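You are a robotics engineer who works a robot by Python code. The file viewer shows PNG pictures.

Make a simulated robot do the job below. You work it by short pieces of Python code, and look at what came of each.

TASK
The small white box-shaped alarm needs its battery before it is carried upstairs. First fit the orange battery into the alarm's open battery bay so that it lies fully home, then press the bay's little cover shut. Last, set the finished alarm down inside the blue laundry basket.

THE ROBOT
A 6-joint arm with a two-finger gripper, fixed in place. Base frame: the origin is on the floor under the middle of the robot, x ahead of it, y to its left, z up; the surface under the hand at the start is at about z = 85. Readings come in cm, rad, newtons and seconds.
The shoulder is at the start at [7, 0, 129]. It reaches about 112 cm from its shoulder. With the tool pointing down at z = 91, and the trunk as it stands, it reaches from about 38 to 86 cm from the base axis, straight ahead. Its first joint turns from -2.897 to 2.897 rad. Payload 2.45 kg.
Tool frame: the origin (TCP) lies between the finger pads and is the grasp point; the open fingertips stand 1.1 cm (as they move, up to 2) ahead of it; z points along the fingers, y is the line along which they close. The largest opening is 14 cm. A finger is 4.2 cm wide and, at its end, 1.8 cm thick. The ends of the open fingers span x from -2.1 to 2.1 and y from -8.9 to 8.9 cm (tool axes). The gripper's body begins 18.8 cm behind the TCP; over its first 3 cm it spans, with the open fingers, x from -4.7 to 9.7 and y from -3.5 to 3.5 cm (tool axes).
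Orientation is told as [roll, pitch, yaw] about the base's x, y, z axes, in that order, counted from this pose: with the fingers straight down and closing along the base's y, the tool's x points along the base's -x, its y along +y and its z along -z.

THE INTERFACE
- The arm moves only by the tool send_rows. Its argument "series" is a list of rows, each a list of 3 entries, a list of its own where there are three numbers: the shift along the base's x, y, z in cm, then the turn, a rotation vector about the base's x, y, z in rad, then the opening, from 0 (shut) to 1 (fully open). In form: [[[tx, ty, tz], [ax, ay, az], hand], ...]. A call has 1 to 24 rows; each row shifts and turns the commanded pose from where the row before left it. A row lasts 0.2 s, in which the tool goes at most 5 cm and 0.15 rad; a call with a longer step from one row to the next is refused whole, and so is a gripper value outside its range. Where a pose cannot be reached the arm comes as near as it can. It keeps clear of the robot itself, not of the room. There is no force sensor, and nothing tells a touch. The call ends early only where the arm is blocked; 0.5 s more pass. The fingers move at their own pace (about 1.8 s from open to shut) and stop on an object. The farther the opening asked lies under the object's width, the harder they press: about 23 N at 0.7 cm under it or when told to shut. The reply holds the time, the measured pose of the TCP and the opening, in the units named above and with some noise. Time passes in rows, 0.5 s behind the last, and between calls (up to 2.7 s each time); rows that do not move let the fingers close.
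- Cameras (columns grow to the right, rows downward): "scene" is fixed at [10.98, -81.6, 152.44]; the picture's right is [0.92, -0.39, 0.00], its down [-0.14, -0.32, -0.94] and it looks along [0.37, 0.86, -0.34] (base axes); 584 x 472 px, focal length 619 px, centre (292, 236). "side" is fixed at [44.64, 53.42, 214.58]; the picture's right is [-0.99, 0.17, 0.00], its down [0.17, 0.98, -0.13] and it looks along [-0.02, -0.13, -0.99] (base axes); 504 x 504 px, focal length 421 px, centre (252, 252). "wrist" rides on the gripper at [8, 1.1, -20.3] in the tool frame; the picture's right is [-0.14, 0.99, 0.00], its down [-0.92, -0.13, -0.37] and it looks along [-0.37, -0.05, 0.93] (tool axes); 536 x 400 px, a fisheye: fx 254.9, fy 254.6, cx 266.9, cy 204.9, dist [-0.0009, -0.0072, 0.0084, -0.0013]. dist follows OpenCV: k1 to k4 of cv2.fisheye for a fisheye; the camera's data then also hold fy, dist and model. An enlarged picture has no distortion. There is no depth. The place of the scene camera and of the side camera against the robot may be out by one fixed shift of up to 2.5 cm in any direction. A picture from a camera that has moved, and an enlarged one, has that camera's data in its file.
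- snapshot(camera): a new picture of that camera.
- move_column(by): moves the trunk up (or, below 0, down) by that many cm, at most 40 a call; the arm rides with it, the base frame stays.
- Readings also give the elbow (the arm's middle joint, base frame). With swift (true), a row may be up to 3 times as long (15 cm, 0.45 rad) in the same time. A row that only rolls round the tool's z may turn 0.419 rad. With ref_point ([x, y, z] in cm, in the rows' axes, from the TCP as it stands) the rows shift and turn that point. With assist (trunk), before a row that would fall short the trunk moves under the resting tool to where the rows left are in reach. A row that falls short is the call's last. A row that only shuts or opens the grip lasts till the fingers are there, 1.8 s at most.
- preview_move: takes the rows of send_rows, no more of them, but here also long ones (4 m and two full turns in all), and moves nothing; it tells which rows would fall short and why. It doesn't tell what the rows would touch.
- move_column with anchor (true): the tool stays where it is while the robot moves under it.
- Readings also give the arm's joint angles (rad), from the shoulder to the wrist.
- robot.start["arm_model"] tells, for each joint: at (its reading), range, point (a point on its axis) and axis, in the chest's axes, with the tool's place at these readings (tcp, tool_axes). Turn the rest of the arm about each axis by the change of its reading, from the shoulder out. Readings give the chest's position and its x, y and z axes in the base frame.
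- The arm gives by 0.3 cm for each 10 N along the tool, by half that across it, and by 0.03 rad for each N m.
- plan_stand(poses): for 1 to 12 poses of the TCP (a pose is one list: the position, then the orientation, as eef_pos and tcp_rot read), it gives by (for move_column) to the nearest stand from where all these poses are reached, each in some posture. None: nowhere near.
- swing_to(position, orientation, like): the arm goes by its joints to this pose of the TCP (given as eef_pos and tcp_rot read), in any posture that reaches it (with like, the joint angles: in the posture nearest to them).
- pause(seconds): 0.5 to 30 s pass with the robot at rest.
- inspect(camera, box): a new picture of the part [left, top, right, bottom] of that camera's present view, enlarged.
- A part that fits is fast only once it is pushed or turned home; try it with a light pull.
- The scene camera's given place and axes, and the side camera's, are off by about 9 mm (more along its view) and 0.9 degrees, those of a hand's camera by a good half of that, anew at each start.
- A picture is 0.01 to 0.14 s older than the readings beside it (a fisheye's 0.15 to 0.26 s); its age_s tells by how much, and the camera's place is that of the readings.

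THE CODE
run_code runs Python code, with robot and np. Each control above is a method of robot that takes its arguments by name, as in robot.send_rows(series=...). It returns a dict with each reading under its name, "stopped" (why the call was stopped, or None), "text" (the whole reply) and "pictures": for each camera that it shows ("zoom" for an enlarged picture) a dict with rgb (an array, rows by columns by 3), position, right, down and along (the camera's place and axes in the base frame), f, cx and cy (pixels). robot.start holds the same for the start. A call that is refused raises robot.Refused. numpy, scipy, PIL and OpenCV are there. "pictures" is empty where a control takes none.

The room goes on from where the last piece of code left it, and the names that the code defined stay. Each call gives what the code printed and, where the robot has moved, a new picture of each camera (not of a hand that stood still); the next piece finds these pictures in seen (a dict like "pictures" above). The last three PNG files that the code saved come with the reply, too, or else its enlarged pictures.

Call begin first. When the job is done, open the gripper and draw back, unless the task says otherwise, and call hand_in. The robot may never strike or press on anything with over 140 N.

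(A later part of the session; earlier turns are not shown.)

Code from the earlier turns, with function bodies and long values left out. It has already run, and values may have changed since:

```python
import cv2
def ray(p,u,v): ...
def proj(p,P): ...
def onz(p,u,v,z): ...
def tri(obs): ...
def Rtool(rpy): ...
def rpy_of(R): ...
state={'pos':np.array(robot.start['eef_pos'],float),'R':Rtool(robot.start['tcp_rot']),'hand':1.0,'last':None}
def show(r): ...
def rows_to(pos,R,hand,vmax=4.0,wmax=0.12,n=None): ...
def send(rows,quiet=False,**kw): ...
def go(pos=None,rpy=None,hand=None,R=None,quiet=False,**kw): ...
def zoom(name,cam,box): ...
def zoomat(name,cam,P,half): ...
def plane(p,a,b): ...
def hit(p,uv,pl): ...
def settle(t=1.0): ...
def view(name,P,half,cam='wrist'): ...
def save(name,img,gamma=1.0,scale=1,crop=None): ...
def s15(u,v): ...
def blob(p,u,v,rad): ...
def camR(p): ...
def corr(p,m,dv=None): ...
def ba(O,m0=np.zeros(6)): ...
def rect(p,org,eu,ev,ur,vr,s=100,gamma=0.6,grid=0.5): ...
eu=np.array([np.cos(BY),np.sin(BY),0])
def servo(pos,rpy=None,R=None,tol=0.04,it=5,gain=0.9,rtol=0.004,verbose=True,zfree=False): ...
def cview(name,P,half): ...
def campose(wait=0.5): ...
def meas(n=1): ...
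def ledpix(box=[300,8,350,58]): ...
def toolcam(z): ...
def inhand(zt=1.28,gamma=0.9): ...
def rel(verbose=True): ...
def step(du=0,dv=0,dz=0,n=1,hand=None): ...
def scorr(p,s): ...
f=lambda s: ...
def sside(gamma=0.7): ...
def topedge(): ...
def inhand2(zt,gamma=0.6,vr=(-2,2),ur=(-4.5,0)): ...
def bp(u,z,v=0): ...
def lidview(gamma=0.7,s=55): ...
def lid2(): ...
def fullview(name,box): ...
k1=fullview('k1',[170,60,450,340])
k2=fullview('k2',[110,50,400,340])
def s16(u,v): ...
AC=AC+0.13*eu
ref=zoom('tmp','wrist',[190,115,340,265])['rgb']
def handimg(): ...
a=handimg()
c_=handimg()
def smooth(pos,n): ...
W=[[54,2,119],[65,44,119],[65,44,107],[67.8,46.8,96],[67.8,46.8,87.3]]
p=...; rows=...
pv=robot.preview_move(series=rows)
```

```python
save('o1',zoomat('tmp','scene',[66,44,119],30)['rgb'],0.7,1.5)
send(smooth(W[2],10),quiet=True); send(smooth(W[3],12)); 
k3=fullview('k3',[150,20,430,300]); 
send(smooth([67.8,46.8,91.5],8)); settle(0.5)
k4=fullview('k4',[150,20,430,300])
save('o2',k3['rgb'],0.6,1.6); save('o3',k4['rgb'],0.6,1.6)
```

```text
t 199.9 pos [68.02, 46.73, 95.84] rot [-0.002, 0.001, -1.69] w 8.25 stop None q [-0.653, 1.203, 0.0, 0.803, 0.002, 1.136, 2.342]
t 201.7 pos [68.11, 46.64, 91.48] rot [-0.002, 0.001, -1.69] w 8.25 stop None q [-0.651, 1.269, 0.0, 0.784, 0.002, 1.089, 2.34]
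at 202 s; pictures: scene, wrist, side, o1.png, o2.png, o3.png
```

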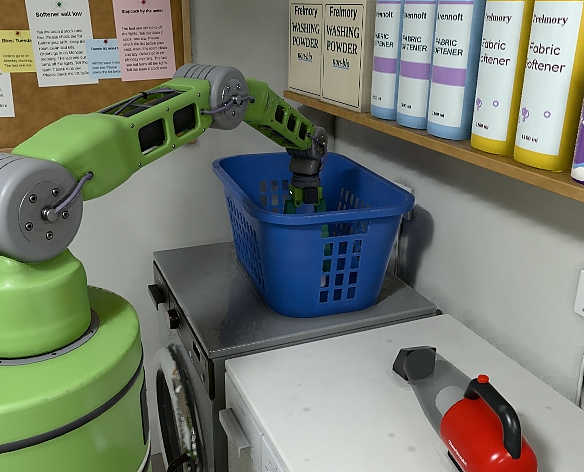

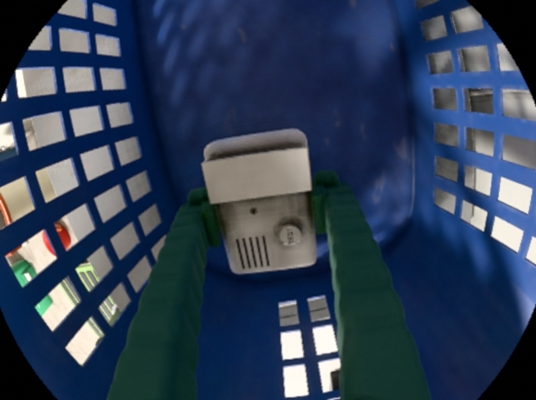

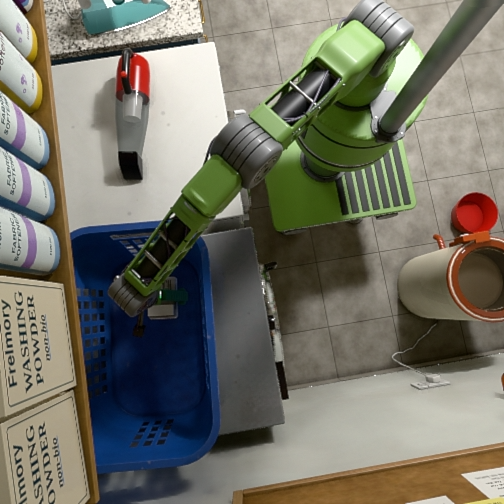

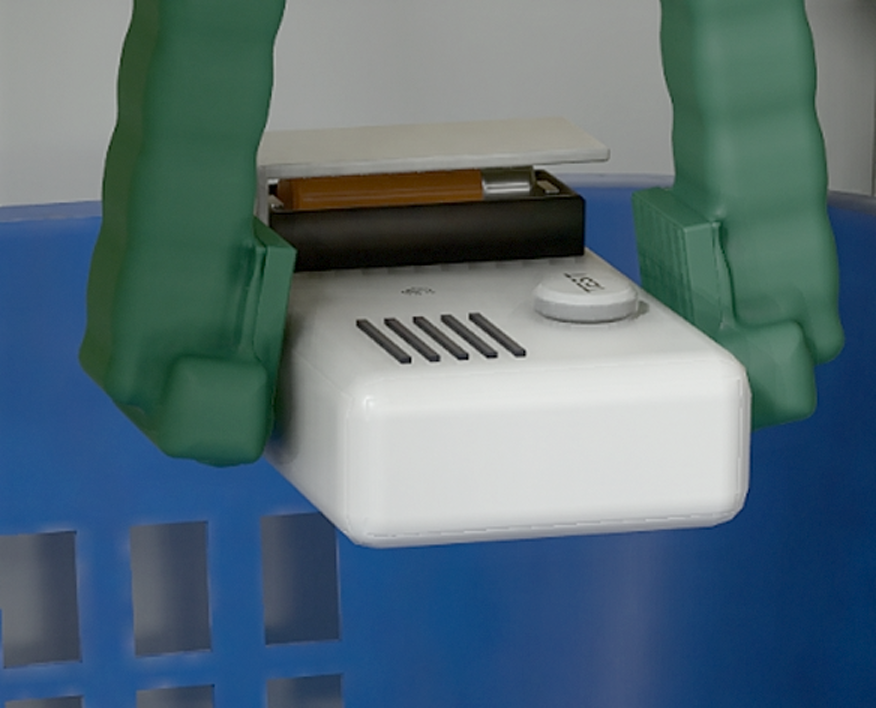

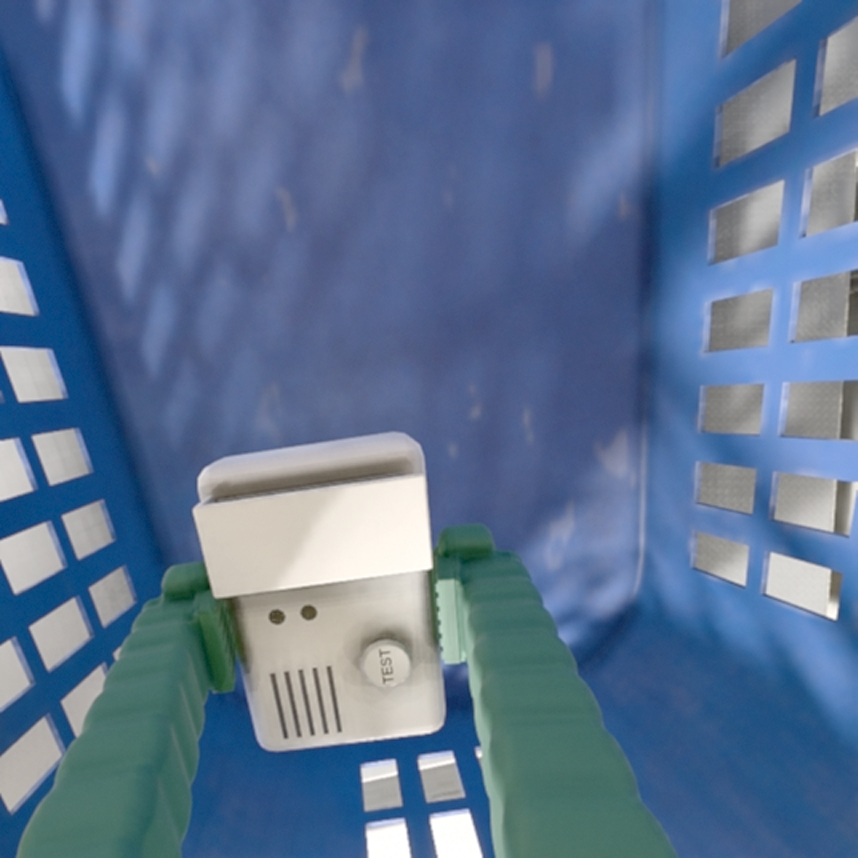

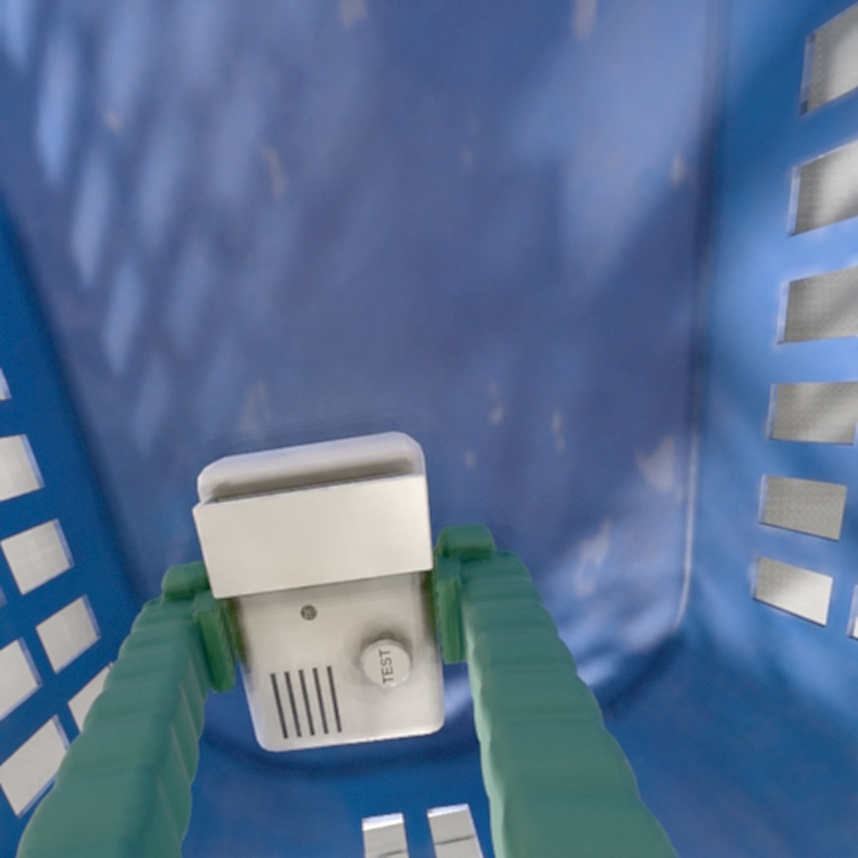

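```python
for nm,obs in {'m1':[(k3,152,165),(k4,113,122)],'m2':[(k3,623,207),(k4,678,170)],'m3':[(k3,352,80),(k4,352,10)],
   'm4':[(k3,476,410),(k4,497,412),(k2,488,470),(k1,403,446)],'m5':[(k3,272,408),(k4,256,405),(k2,495,367),(k1,420,346)],
   'm6':[(k3,287,208),(k4,275,172),(k2,587,391)],'m7':[(k3,543,70),(k4,584,12)],'m8':[(k3,529,422),(k4,559,428)]}.items():
    print(nm,tri([(c,*s16(u,v)) for c,u,v in obs]))
```

```text
m1 (array([64.109, 66.443, 83.231]), [0.03, 0.03])
m2 (array([84.212, 58.226, 86.992]), [0.05, 0.05])
m3 (array([73.902, 65.737, 86.516]), [0.05, 0.05])
m4 (array([76.63 , 51.65 , 86.334]), [0.13, 0.15, 0.13, 0.27])
m5 (array([66.531, 54.257, 84.648]), [0.04, 0.29, 0.41, 0.11])
m6 (array([70.012, 62.525, 85.334]), [0.09, 0.07, 0.1])
m7 (array([82.781, 64.821, 83.69 ]), [0.16, 0.16])
m8 (array([78.904, 50.387, 87.336]), [0.03, 0.03])
at 202 s; pictures: none, as the robot has not moved
```

```python
send(smooth([68.0,47.0,89.6],6),quiet=True)
def wallimg(): return cv2.cvtColor(robot.inspect(camera='wrist',box=[425,120,505,200])['pictures']['zoom']['rgb'],cv2.COLOR_RGB2GRAY).astype(np.float32)
p,R=meas(); z0=0.5*(p[2]+state['last']['eef_pos'][2])-state['pos'][2]; w0=wallimg(); print('offset',z0)
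lag=0
for i in range(14):
    send([[[0,0,-0.1],[0,0,0],state['hand']]]*2,quiet=True)
    p,R=meas(); zm=0.5*(p[2]+state['last']['eef_pos'][2]); w1=wallimg()
    fl=cv2.calcOpticalFlowFarneback(w0,w1,None,0.5,4,41,5,7,1.5,0); g=np.hypot(*np.gradient(cv2.GaussianBlur(w0,(0,0),2))); m=g>np.percentile(g,92)
    w0=w1; lag=zm-state['pos'][2]
    print('cmd %.2f meas %.2f lag %.2f'%(state['pos'][2],zm,lag),'flow',np.median(fl[m],axis=0),rpy_of(R),state['last']['width'])
    if lag>0.22: break
save('o2',np.hstack([a,handimg()]))
```

```text
offset -0.16067112657523808
cmd 89.40 meas 89.26 lag -0.14 flow [ 8.65  -1.567] [-0.001  0.003 -1.691] 8.25
cmd 89.20 meas 89.03 lag -0.17 flow [5.795 1.295] [-0.     0.001 -1.692] 8.25
cmd 89.00 meas 88.86 lag -0.14 flow [2.956 0.645] [-0.001  0.003 -1.69 ] 8.25
cmd 88.80 meas 88.74 lag -0.06 flow [5.258 2.532] [-0.002  0.003 -1.691] 8.25
cmd 88.60 meas 88.63 lag 0.03 flow [5.024 1.157] [-0.     0.001 -1.69 ] 8.25
cmd 88.40 meas 88.42 lag 0.02 flow [3.823 0.86 ] [-0.002  0.001 -1.693] 8.25
cmd 88.20 meas 88.10 lag -0.10 flow [5.693 1.175] [-0.002  0.    -1.691] 8.25
cmd 88.00 meas 87.98 lag -0.02 flow [ 8.061 -0.224] [-0.002  0.001 -1.691] 8.25
cmd 87.80 meas 87.89 lag 0.09 flow [3.89 0.51] [-0.001  0.002 -1.69 ] 8.25
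cmd 87.60 meas 87.83 lag 0.23 flow [-0.053 -0.363] [-0.001  0.003 -1.69 ] 8.25
at 216 s; pictures: scene, wrist, side, o2.png
```

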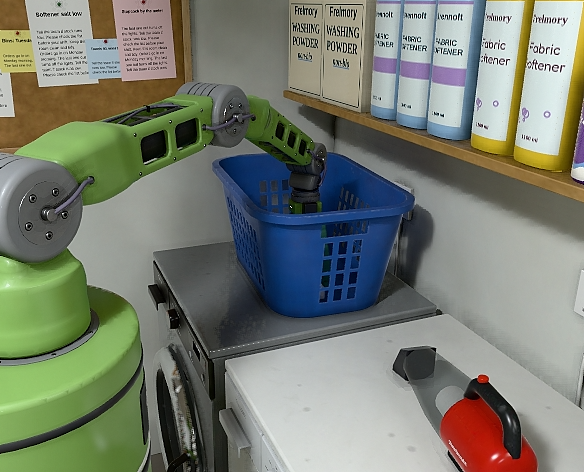

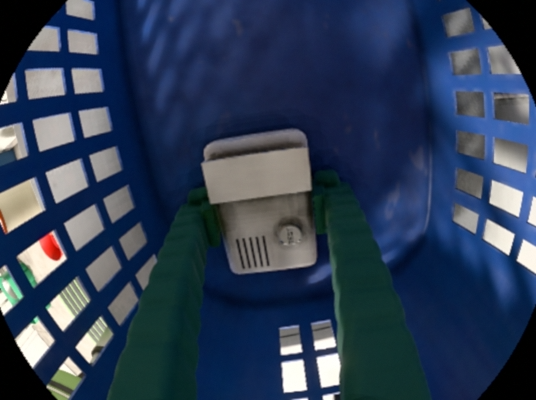

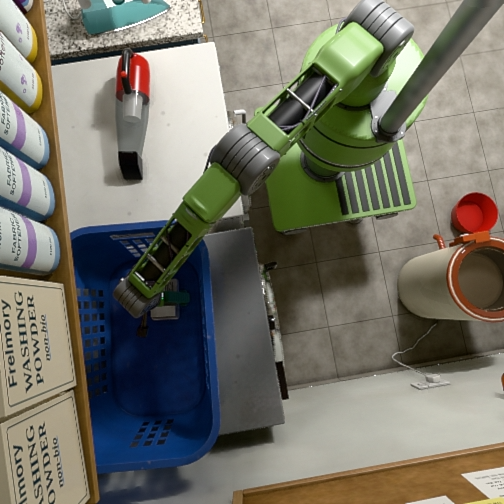

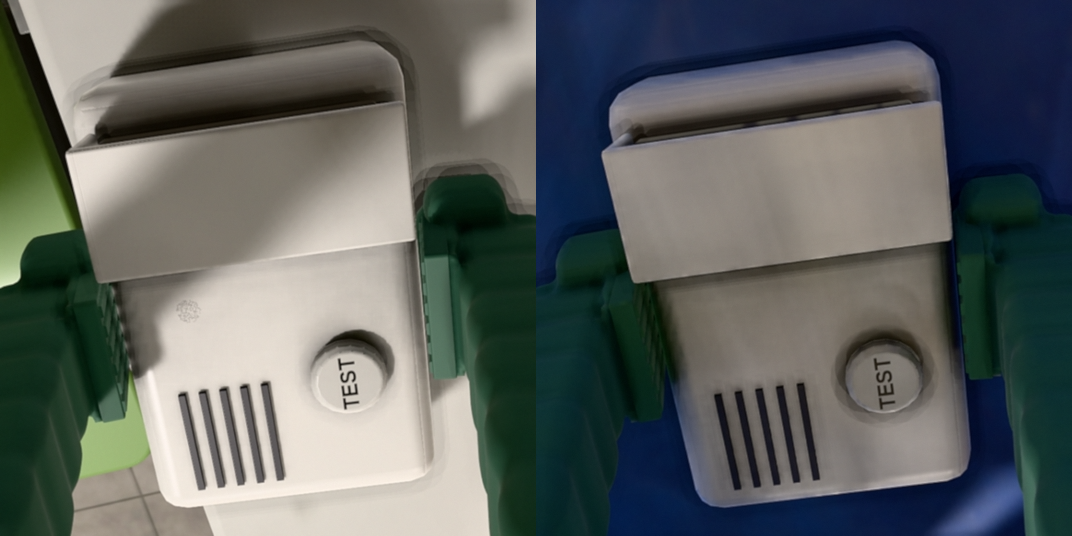

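```python
send([[[0,0,0.22],[0,0,0],state['hand']]],quiet=True)
b=handimg()
go(hand=10.3/14,n=1); settle(0.5); c_=handimg()
send(smooth([68.0,47.0,96],10))
save('o2',np.hstack([b,c_]),0.7)
c=cview('n1',[68,48,88],60); save('o1',c['rgb'],0.6,1.5)
```

```text
t 217.1 pos [68.15, 46.94, 87.78] rot [-0.002, 0.001, -1.69] w 10.33 stop None q [-0.653, 1.346, 0.0, 0.724, 0.003, 1.072, 2.342]
t 220.0 pos [68.28, 46.89, 95.84] rot [0.0, 0.002, -1.69] w 10.33 stop None q [-0.653, 1.215, 0.0, 0.777, 0.003, 1.148, 2.34]
at 220 s; pictures: scene, wrist, side, o2.png, o1.png
```

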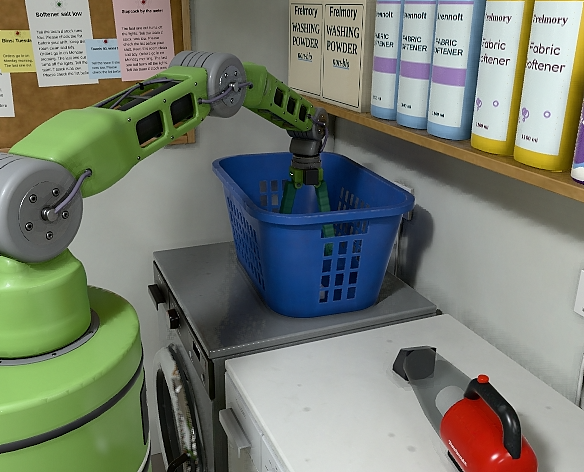

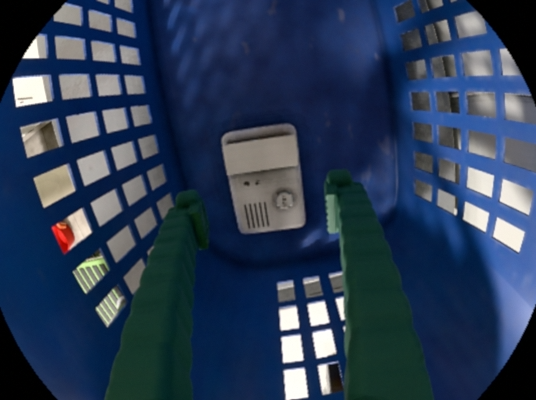

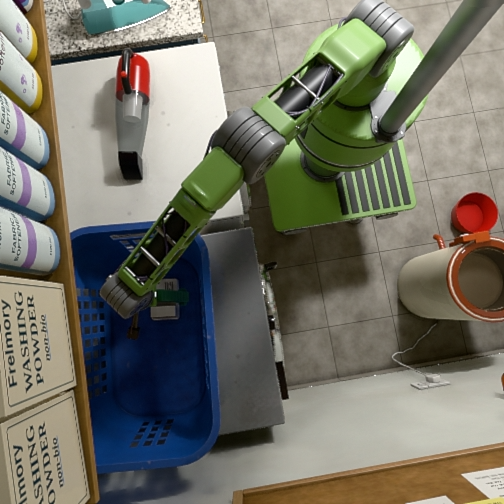

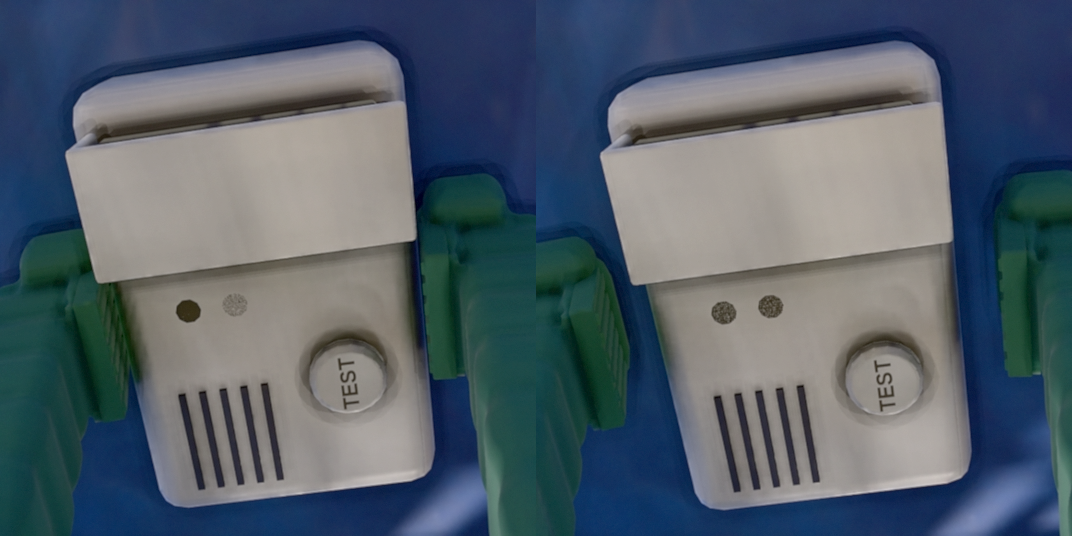

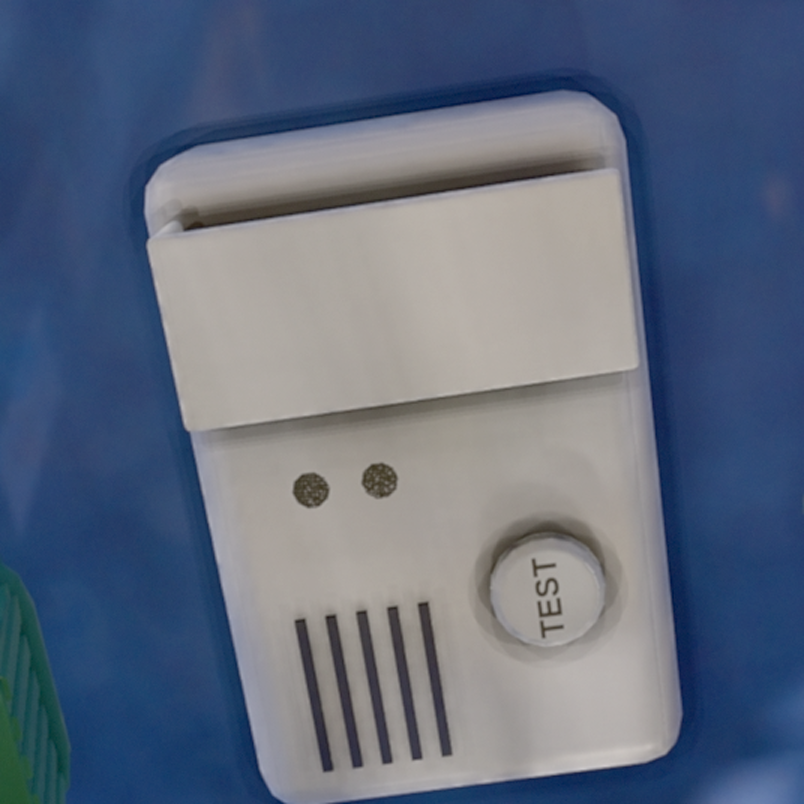

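```python
send(smooth([65,44,107],8),quiet=True); send(smooth([65,44,120],8),quiet=True)
go([56,20,130],hand=1.0,vmax=3,quiet=True); show(settle(2))
s=robot.snapshot(camera='side')['pictures']['side']; sc=robot.snapshot(camera='scene')['pictures']['scene']
save('o1',zoom('tmp','side',[120,255,210,345])['rgb'],0.7,1.3)
save('o2',np.hstack([robot.start['pictures']['scene']['rgb'],sc['rgb']]))
save('o3',np.hstack([robot.start['pictures']['side']['rgb'],s['rgb']]))
```

```text
t 228.3 pos [55.98, 19.89, 129.91] rot [0.0, 0.005, -1.689] w 14.01 stop None q [-0.386, 0.265, 0.0, 1.574, 0.003, 1.3, 2.073]
at 228 s; pictures: scene, wrist, side, o1.png, o2.png, o3.png
```

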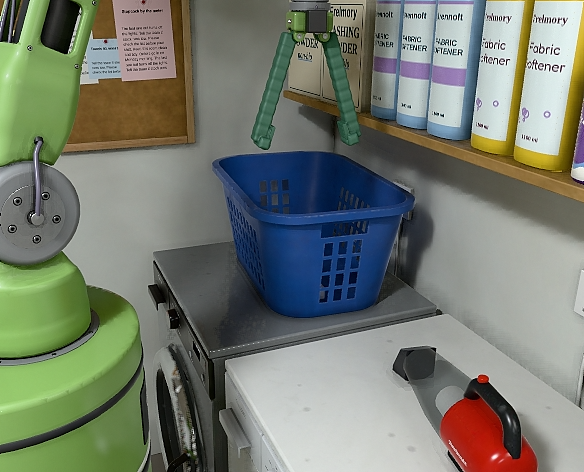

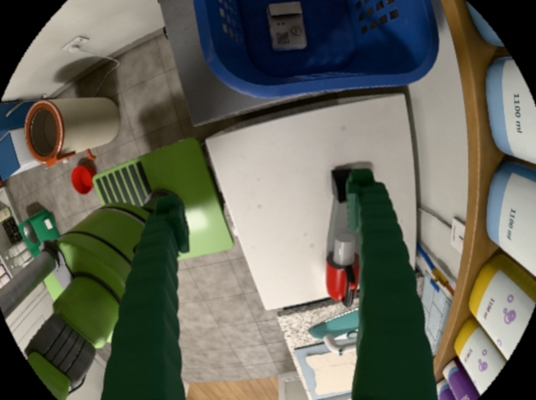

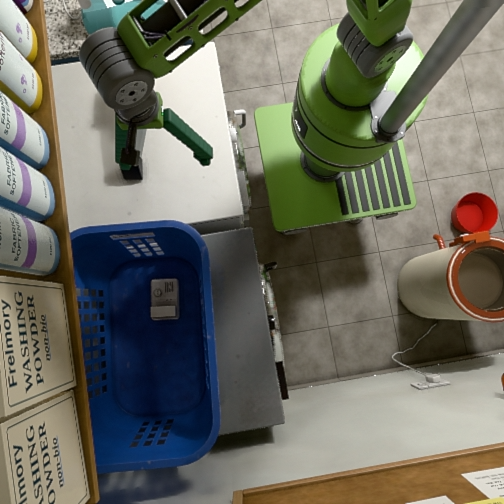

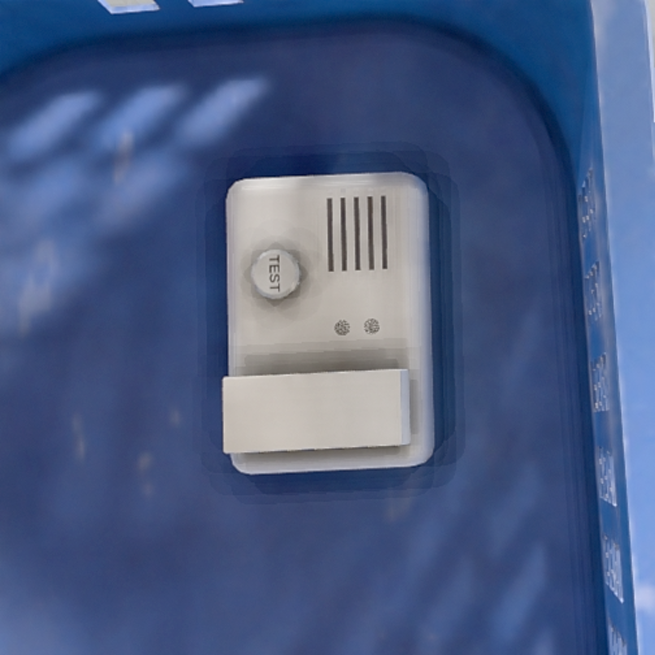

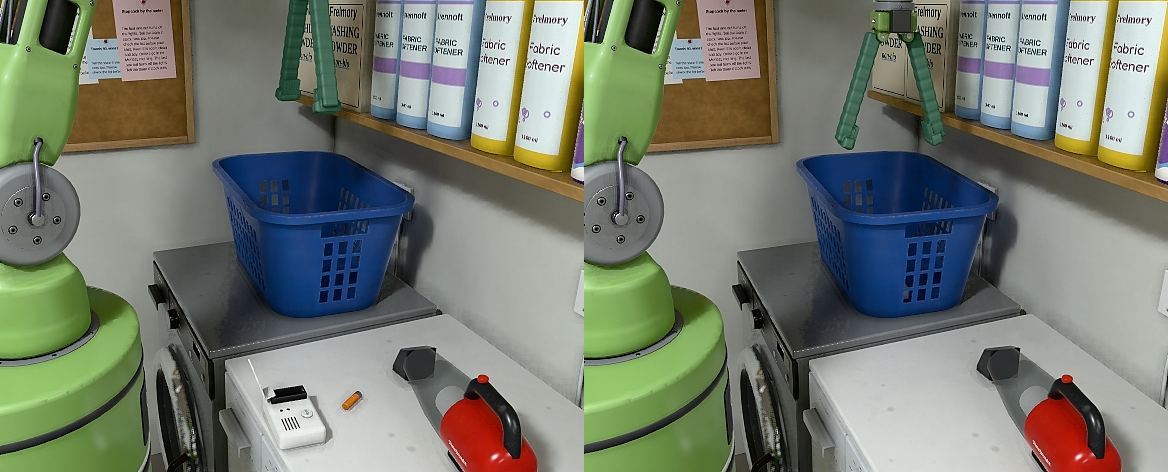

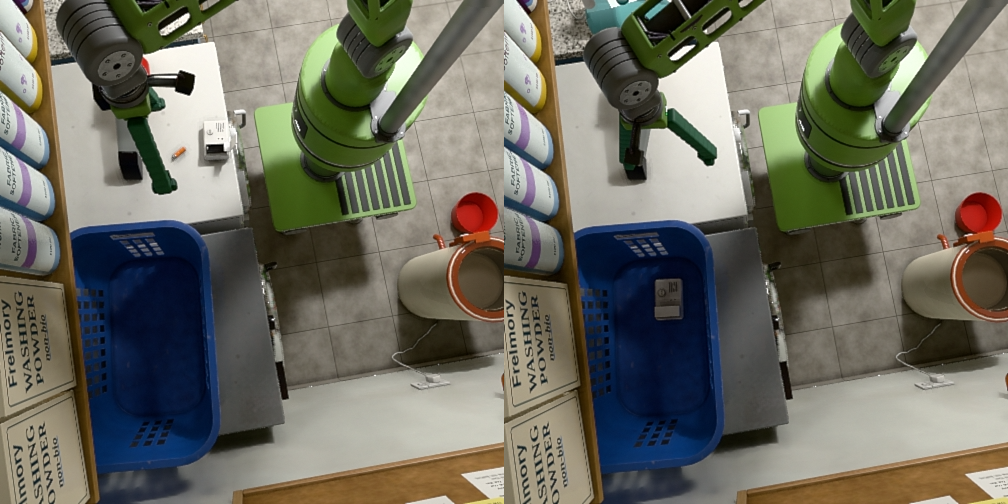

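Request:
hand_in()

```text
Handed in.
```

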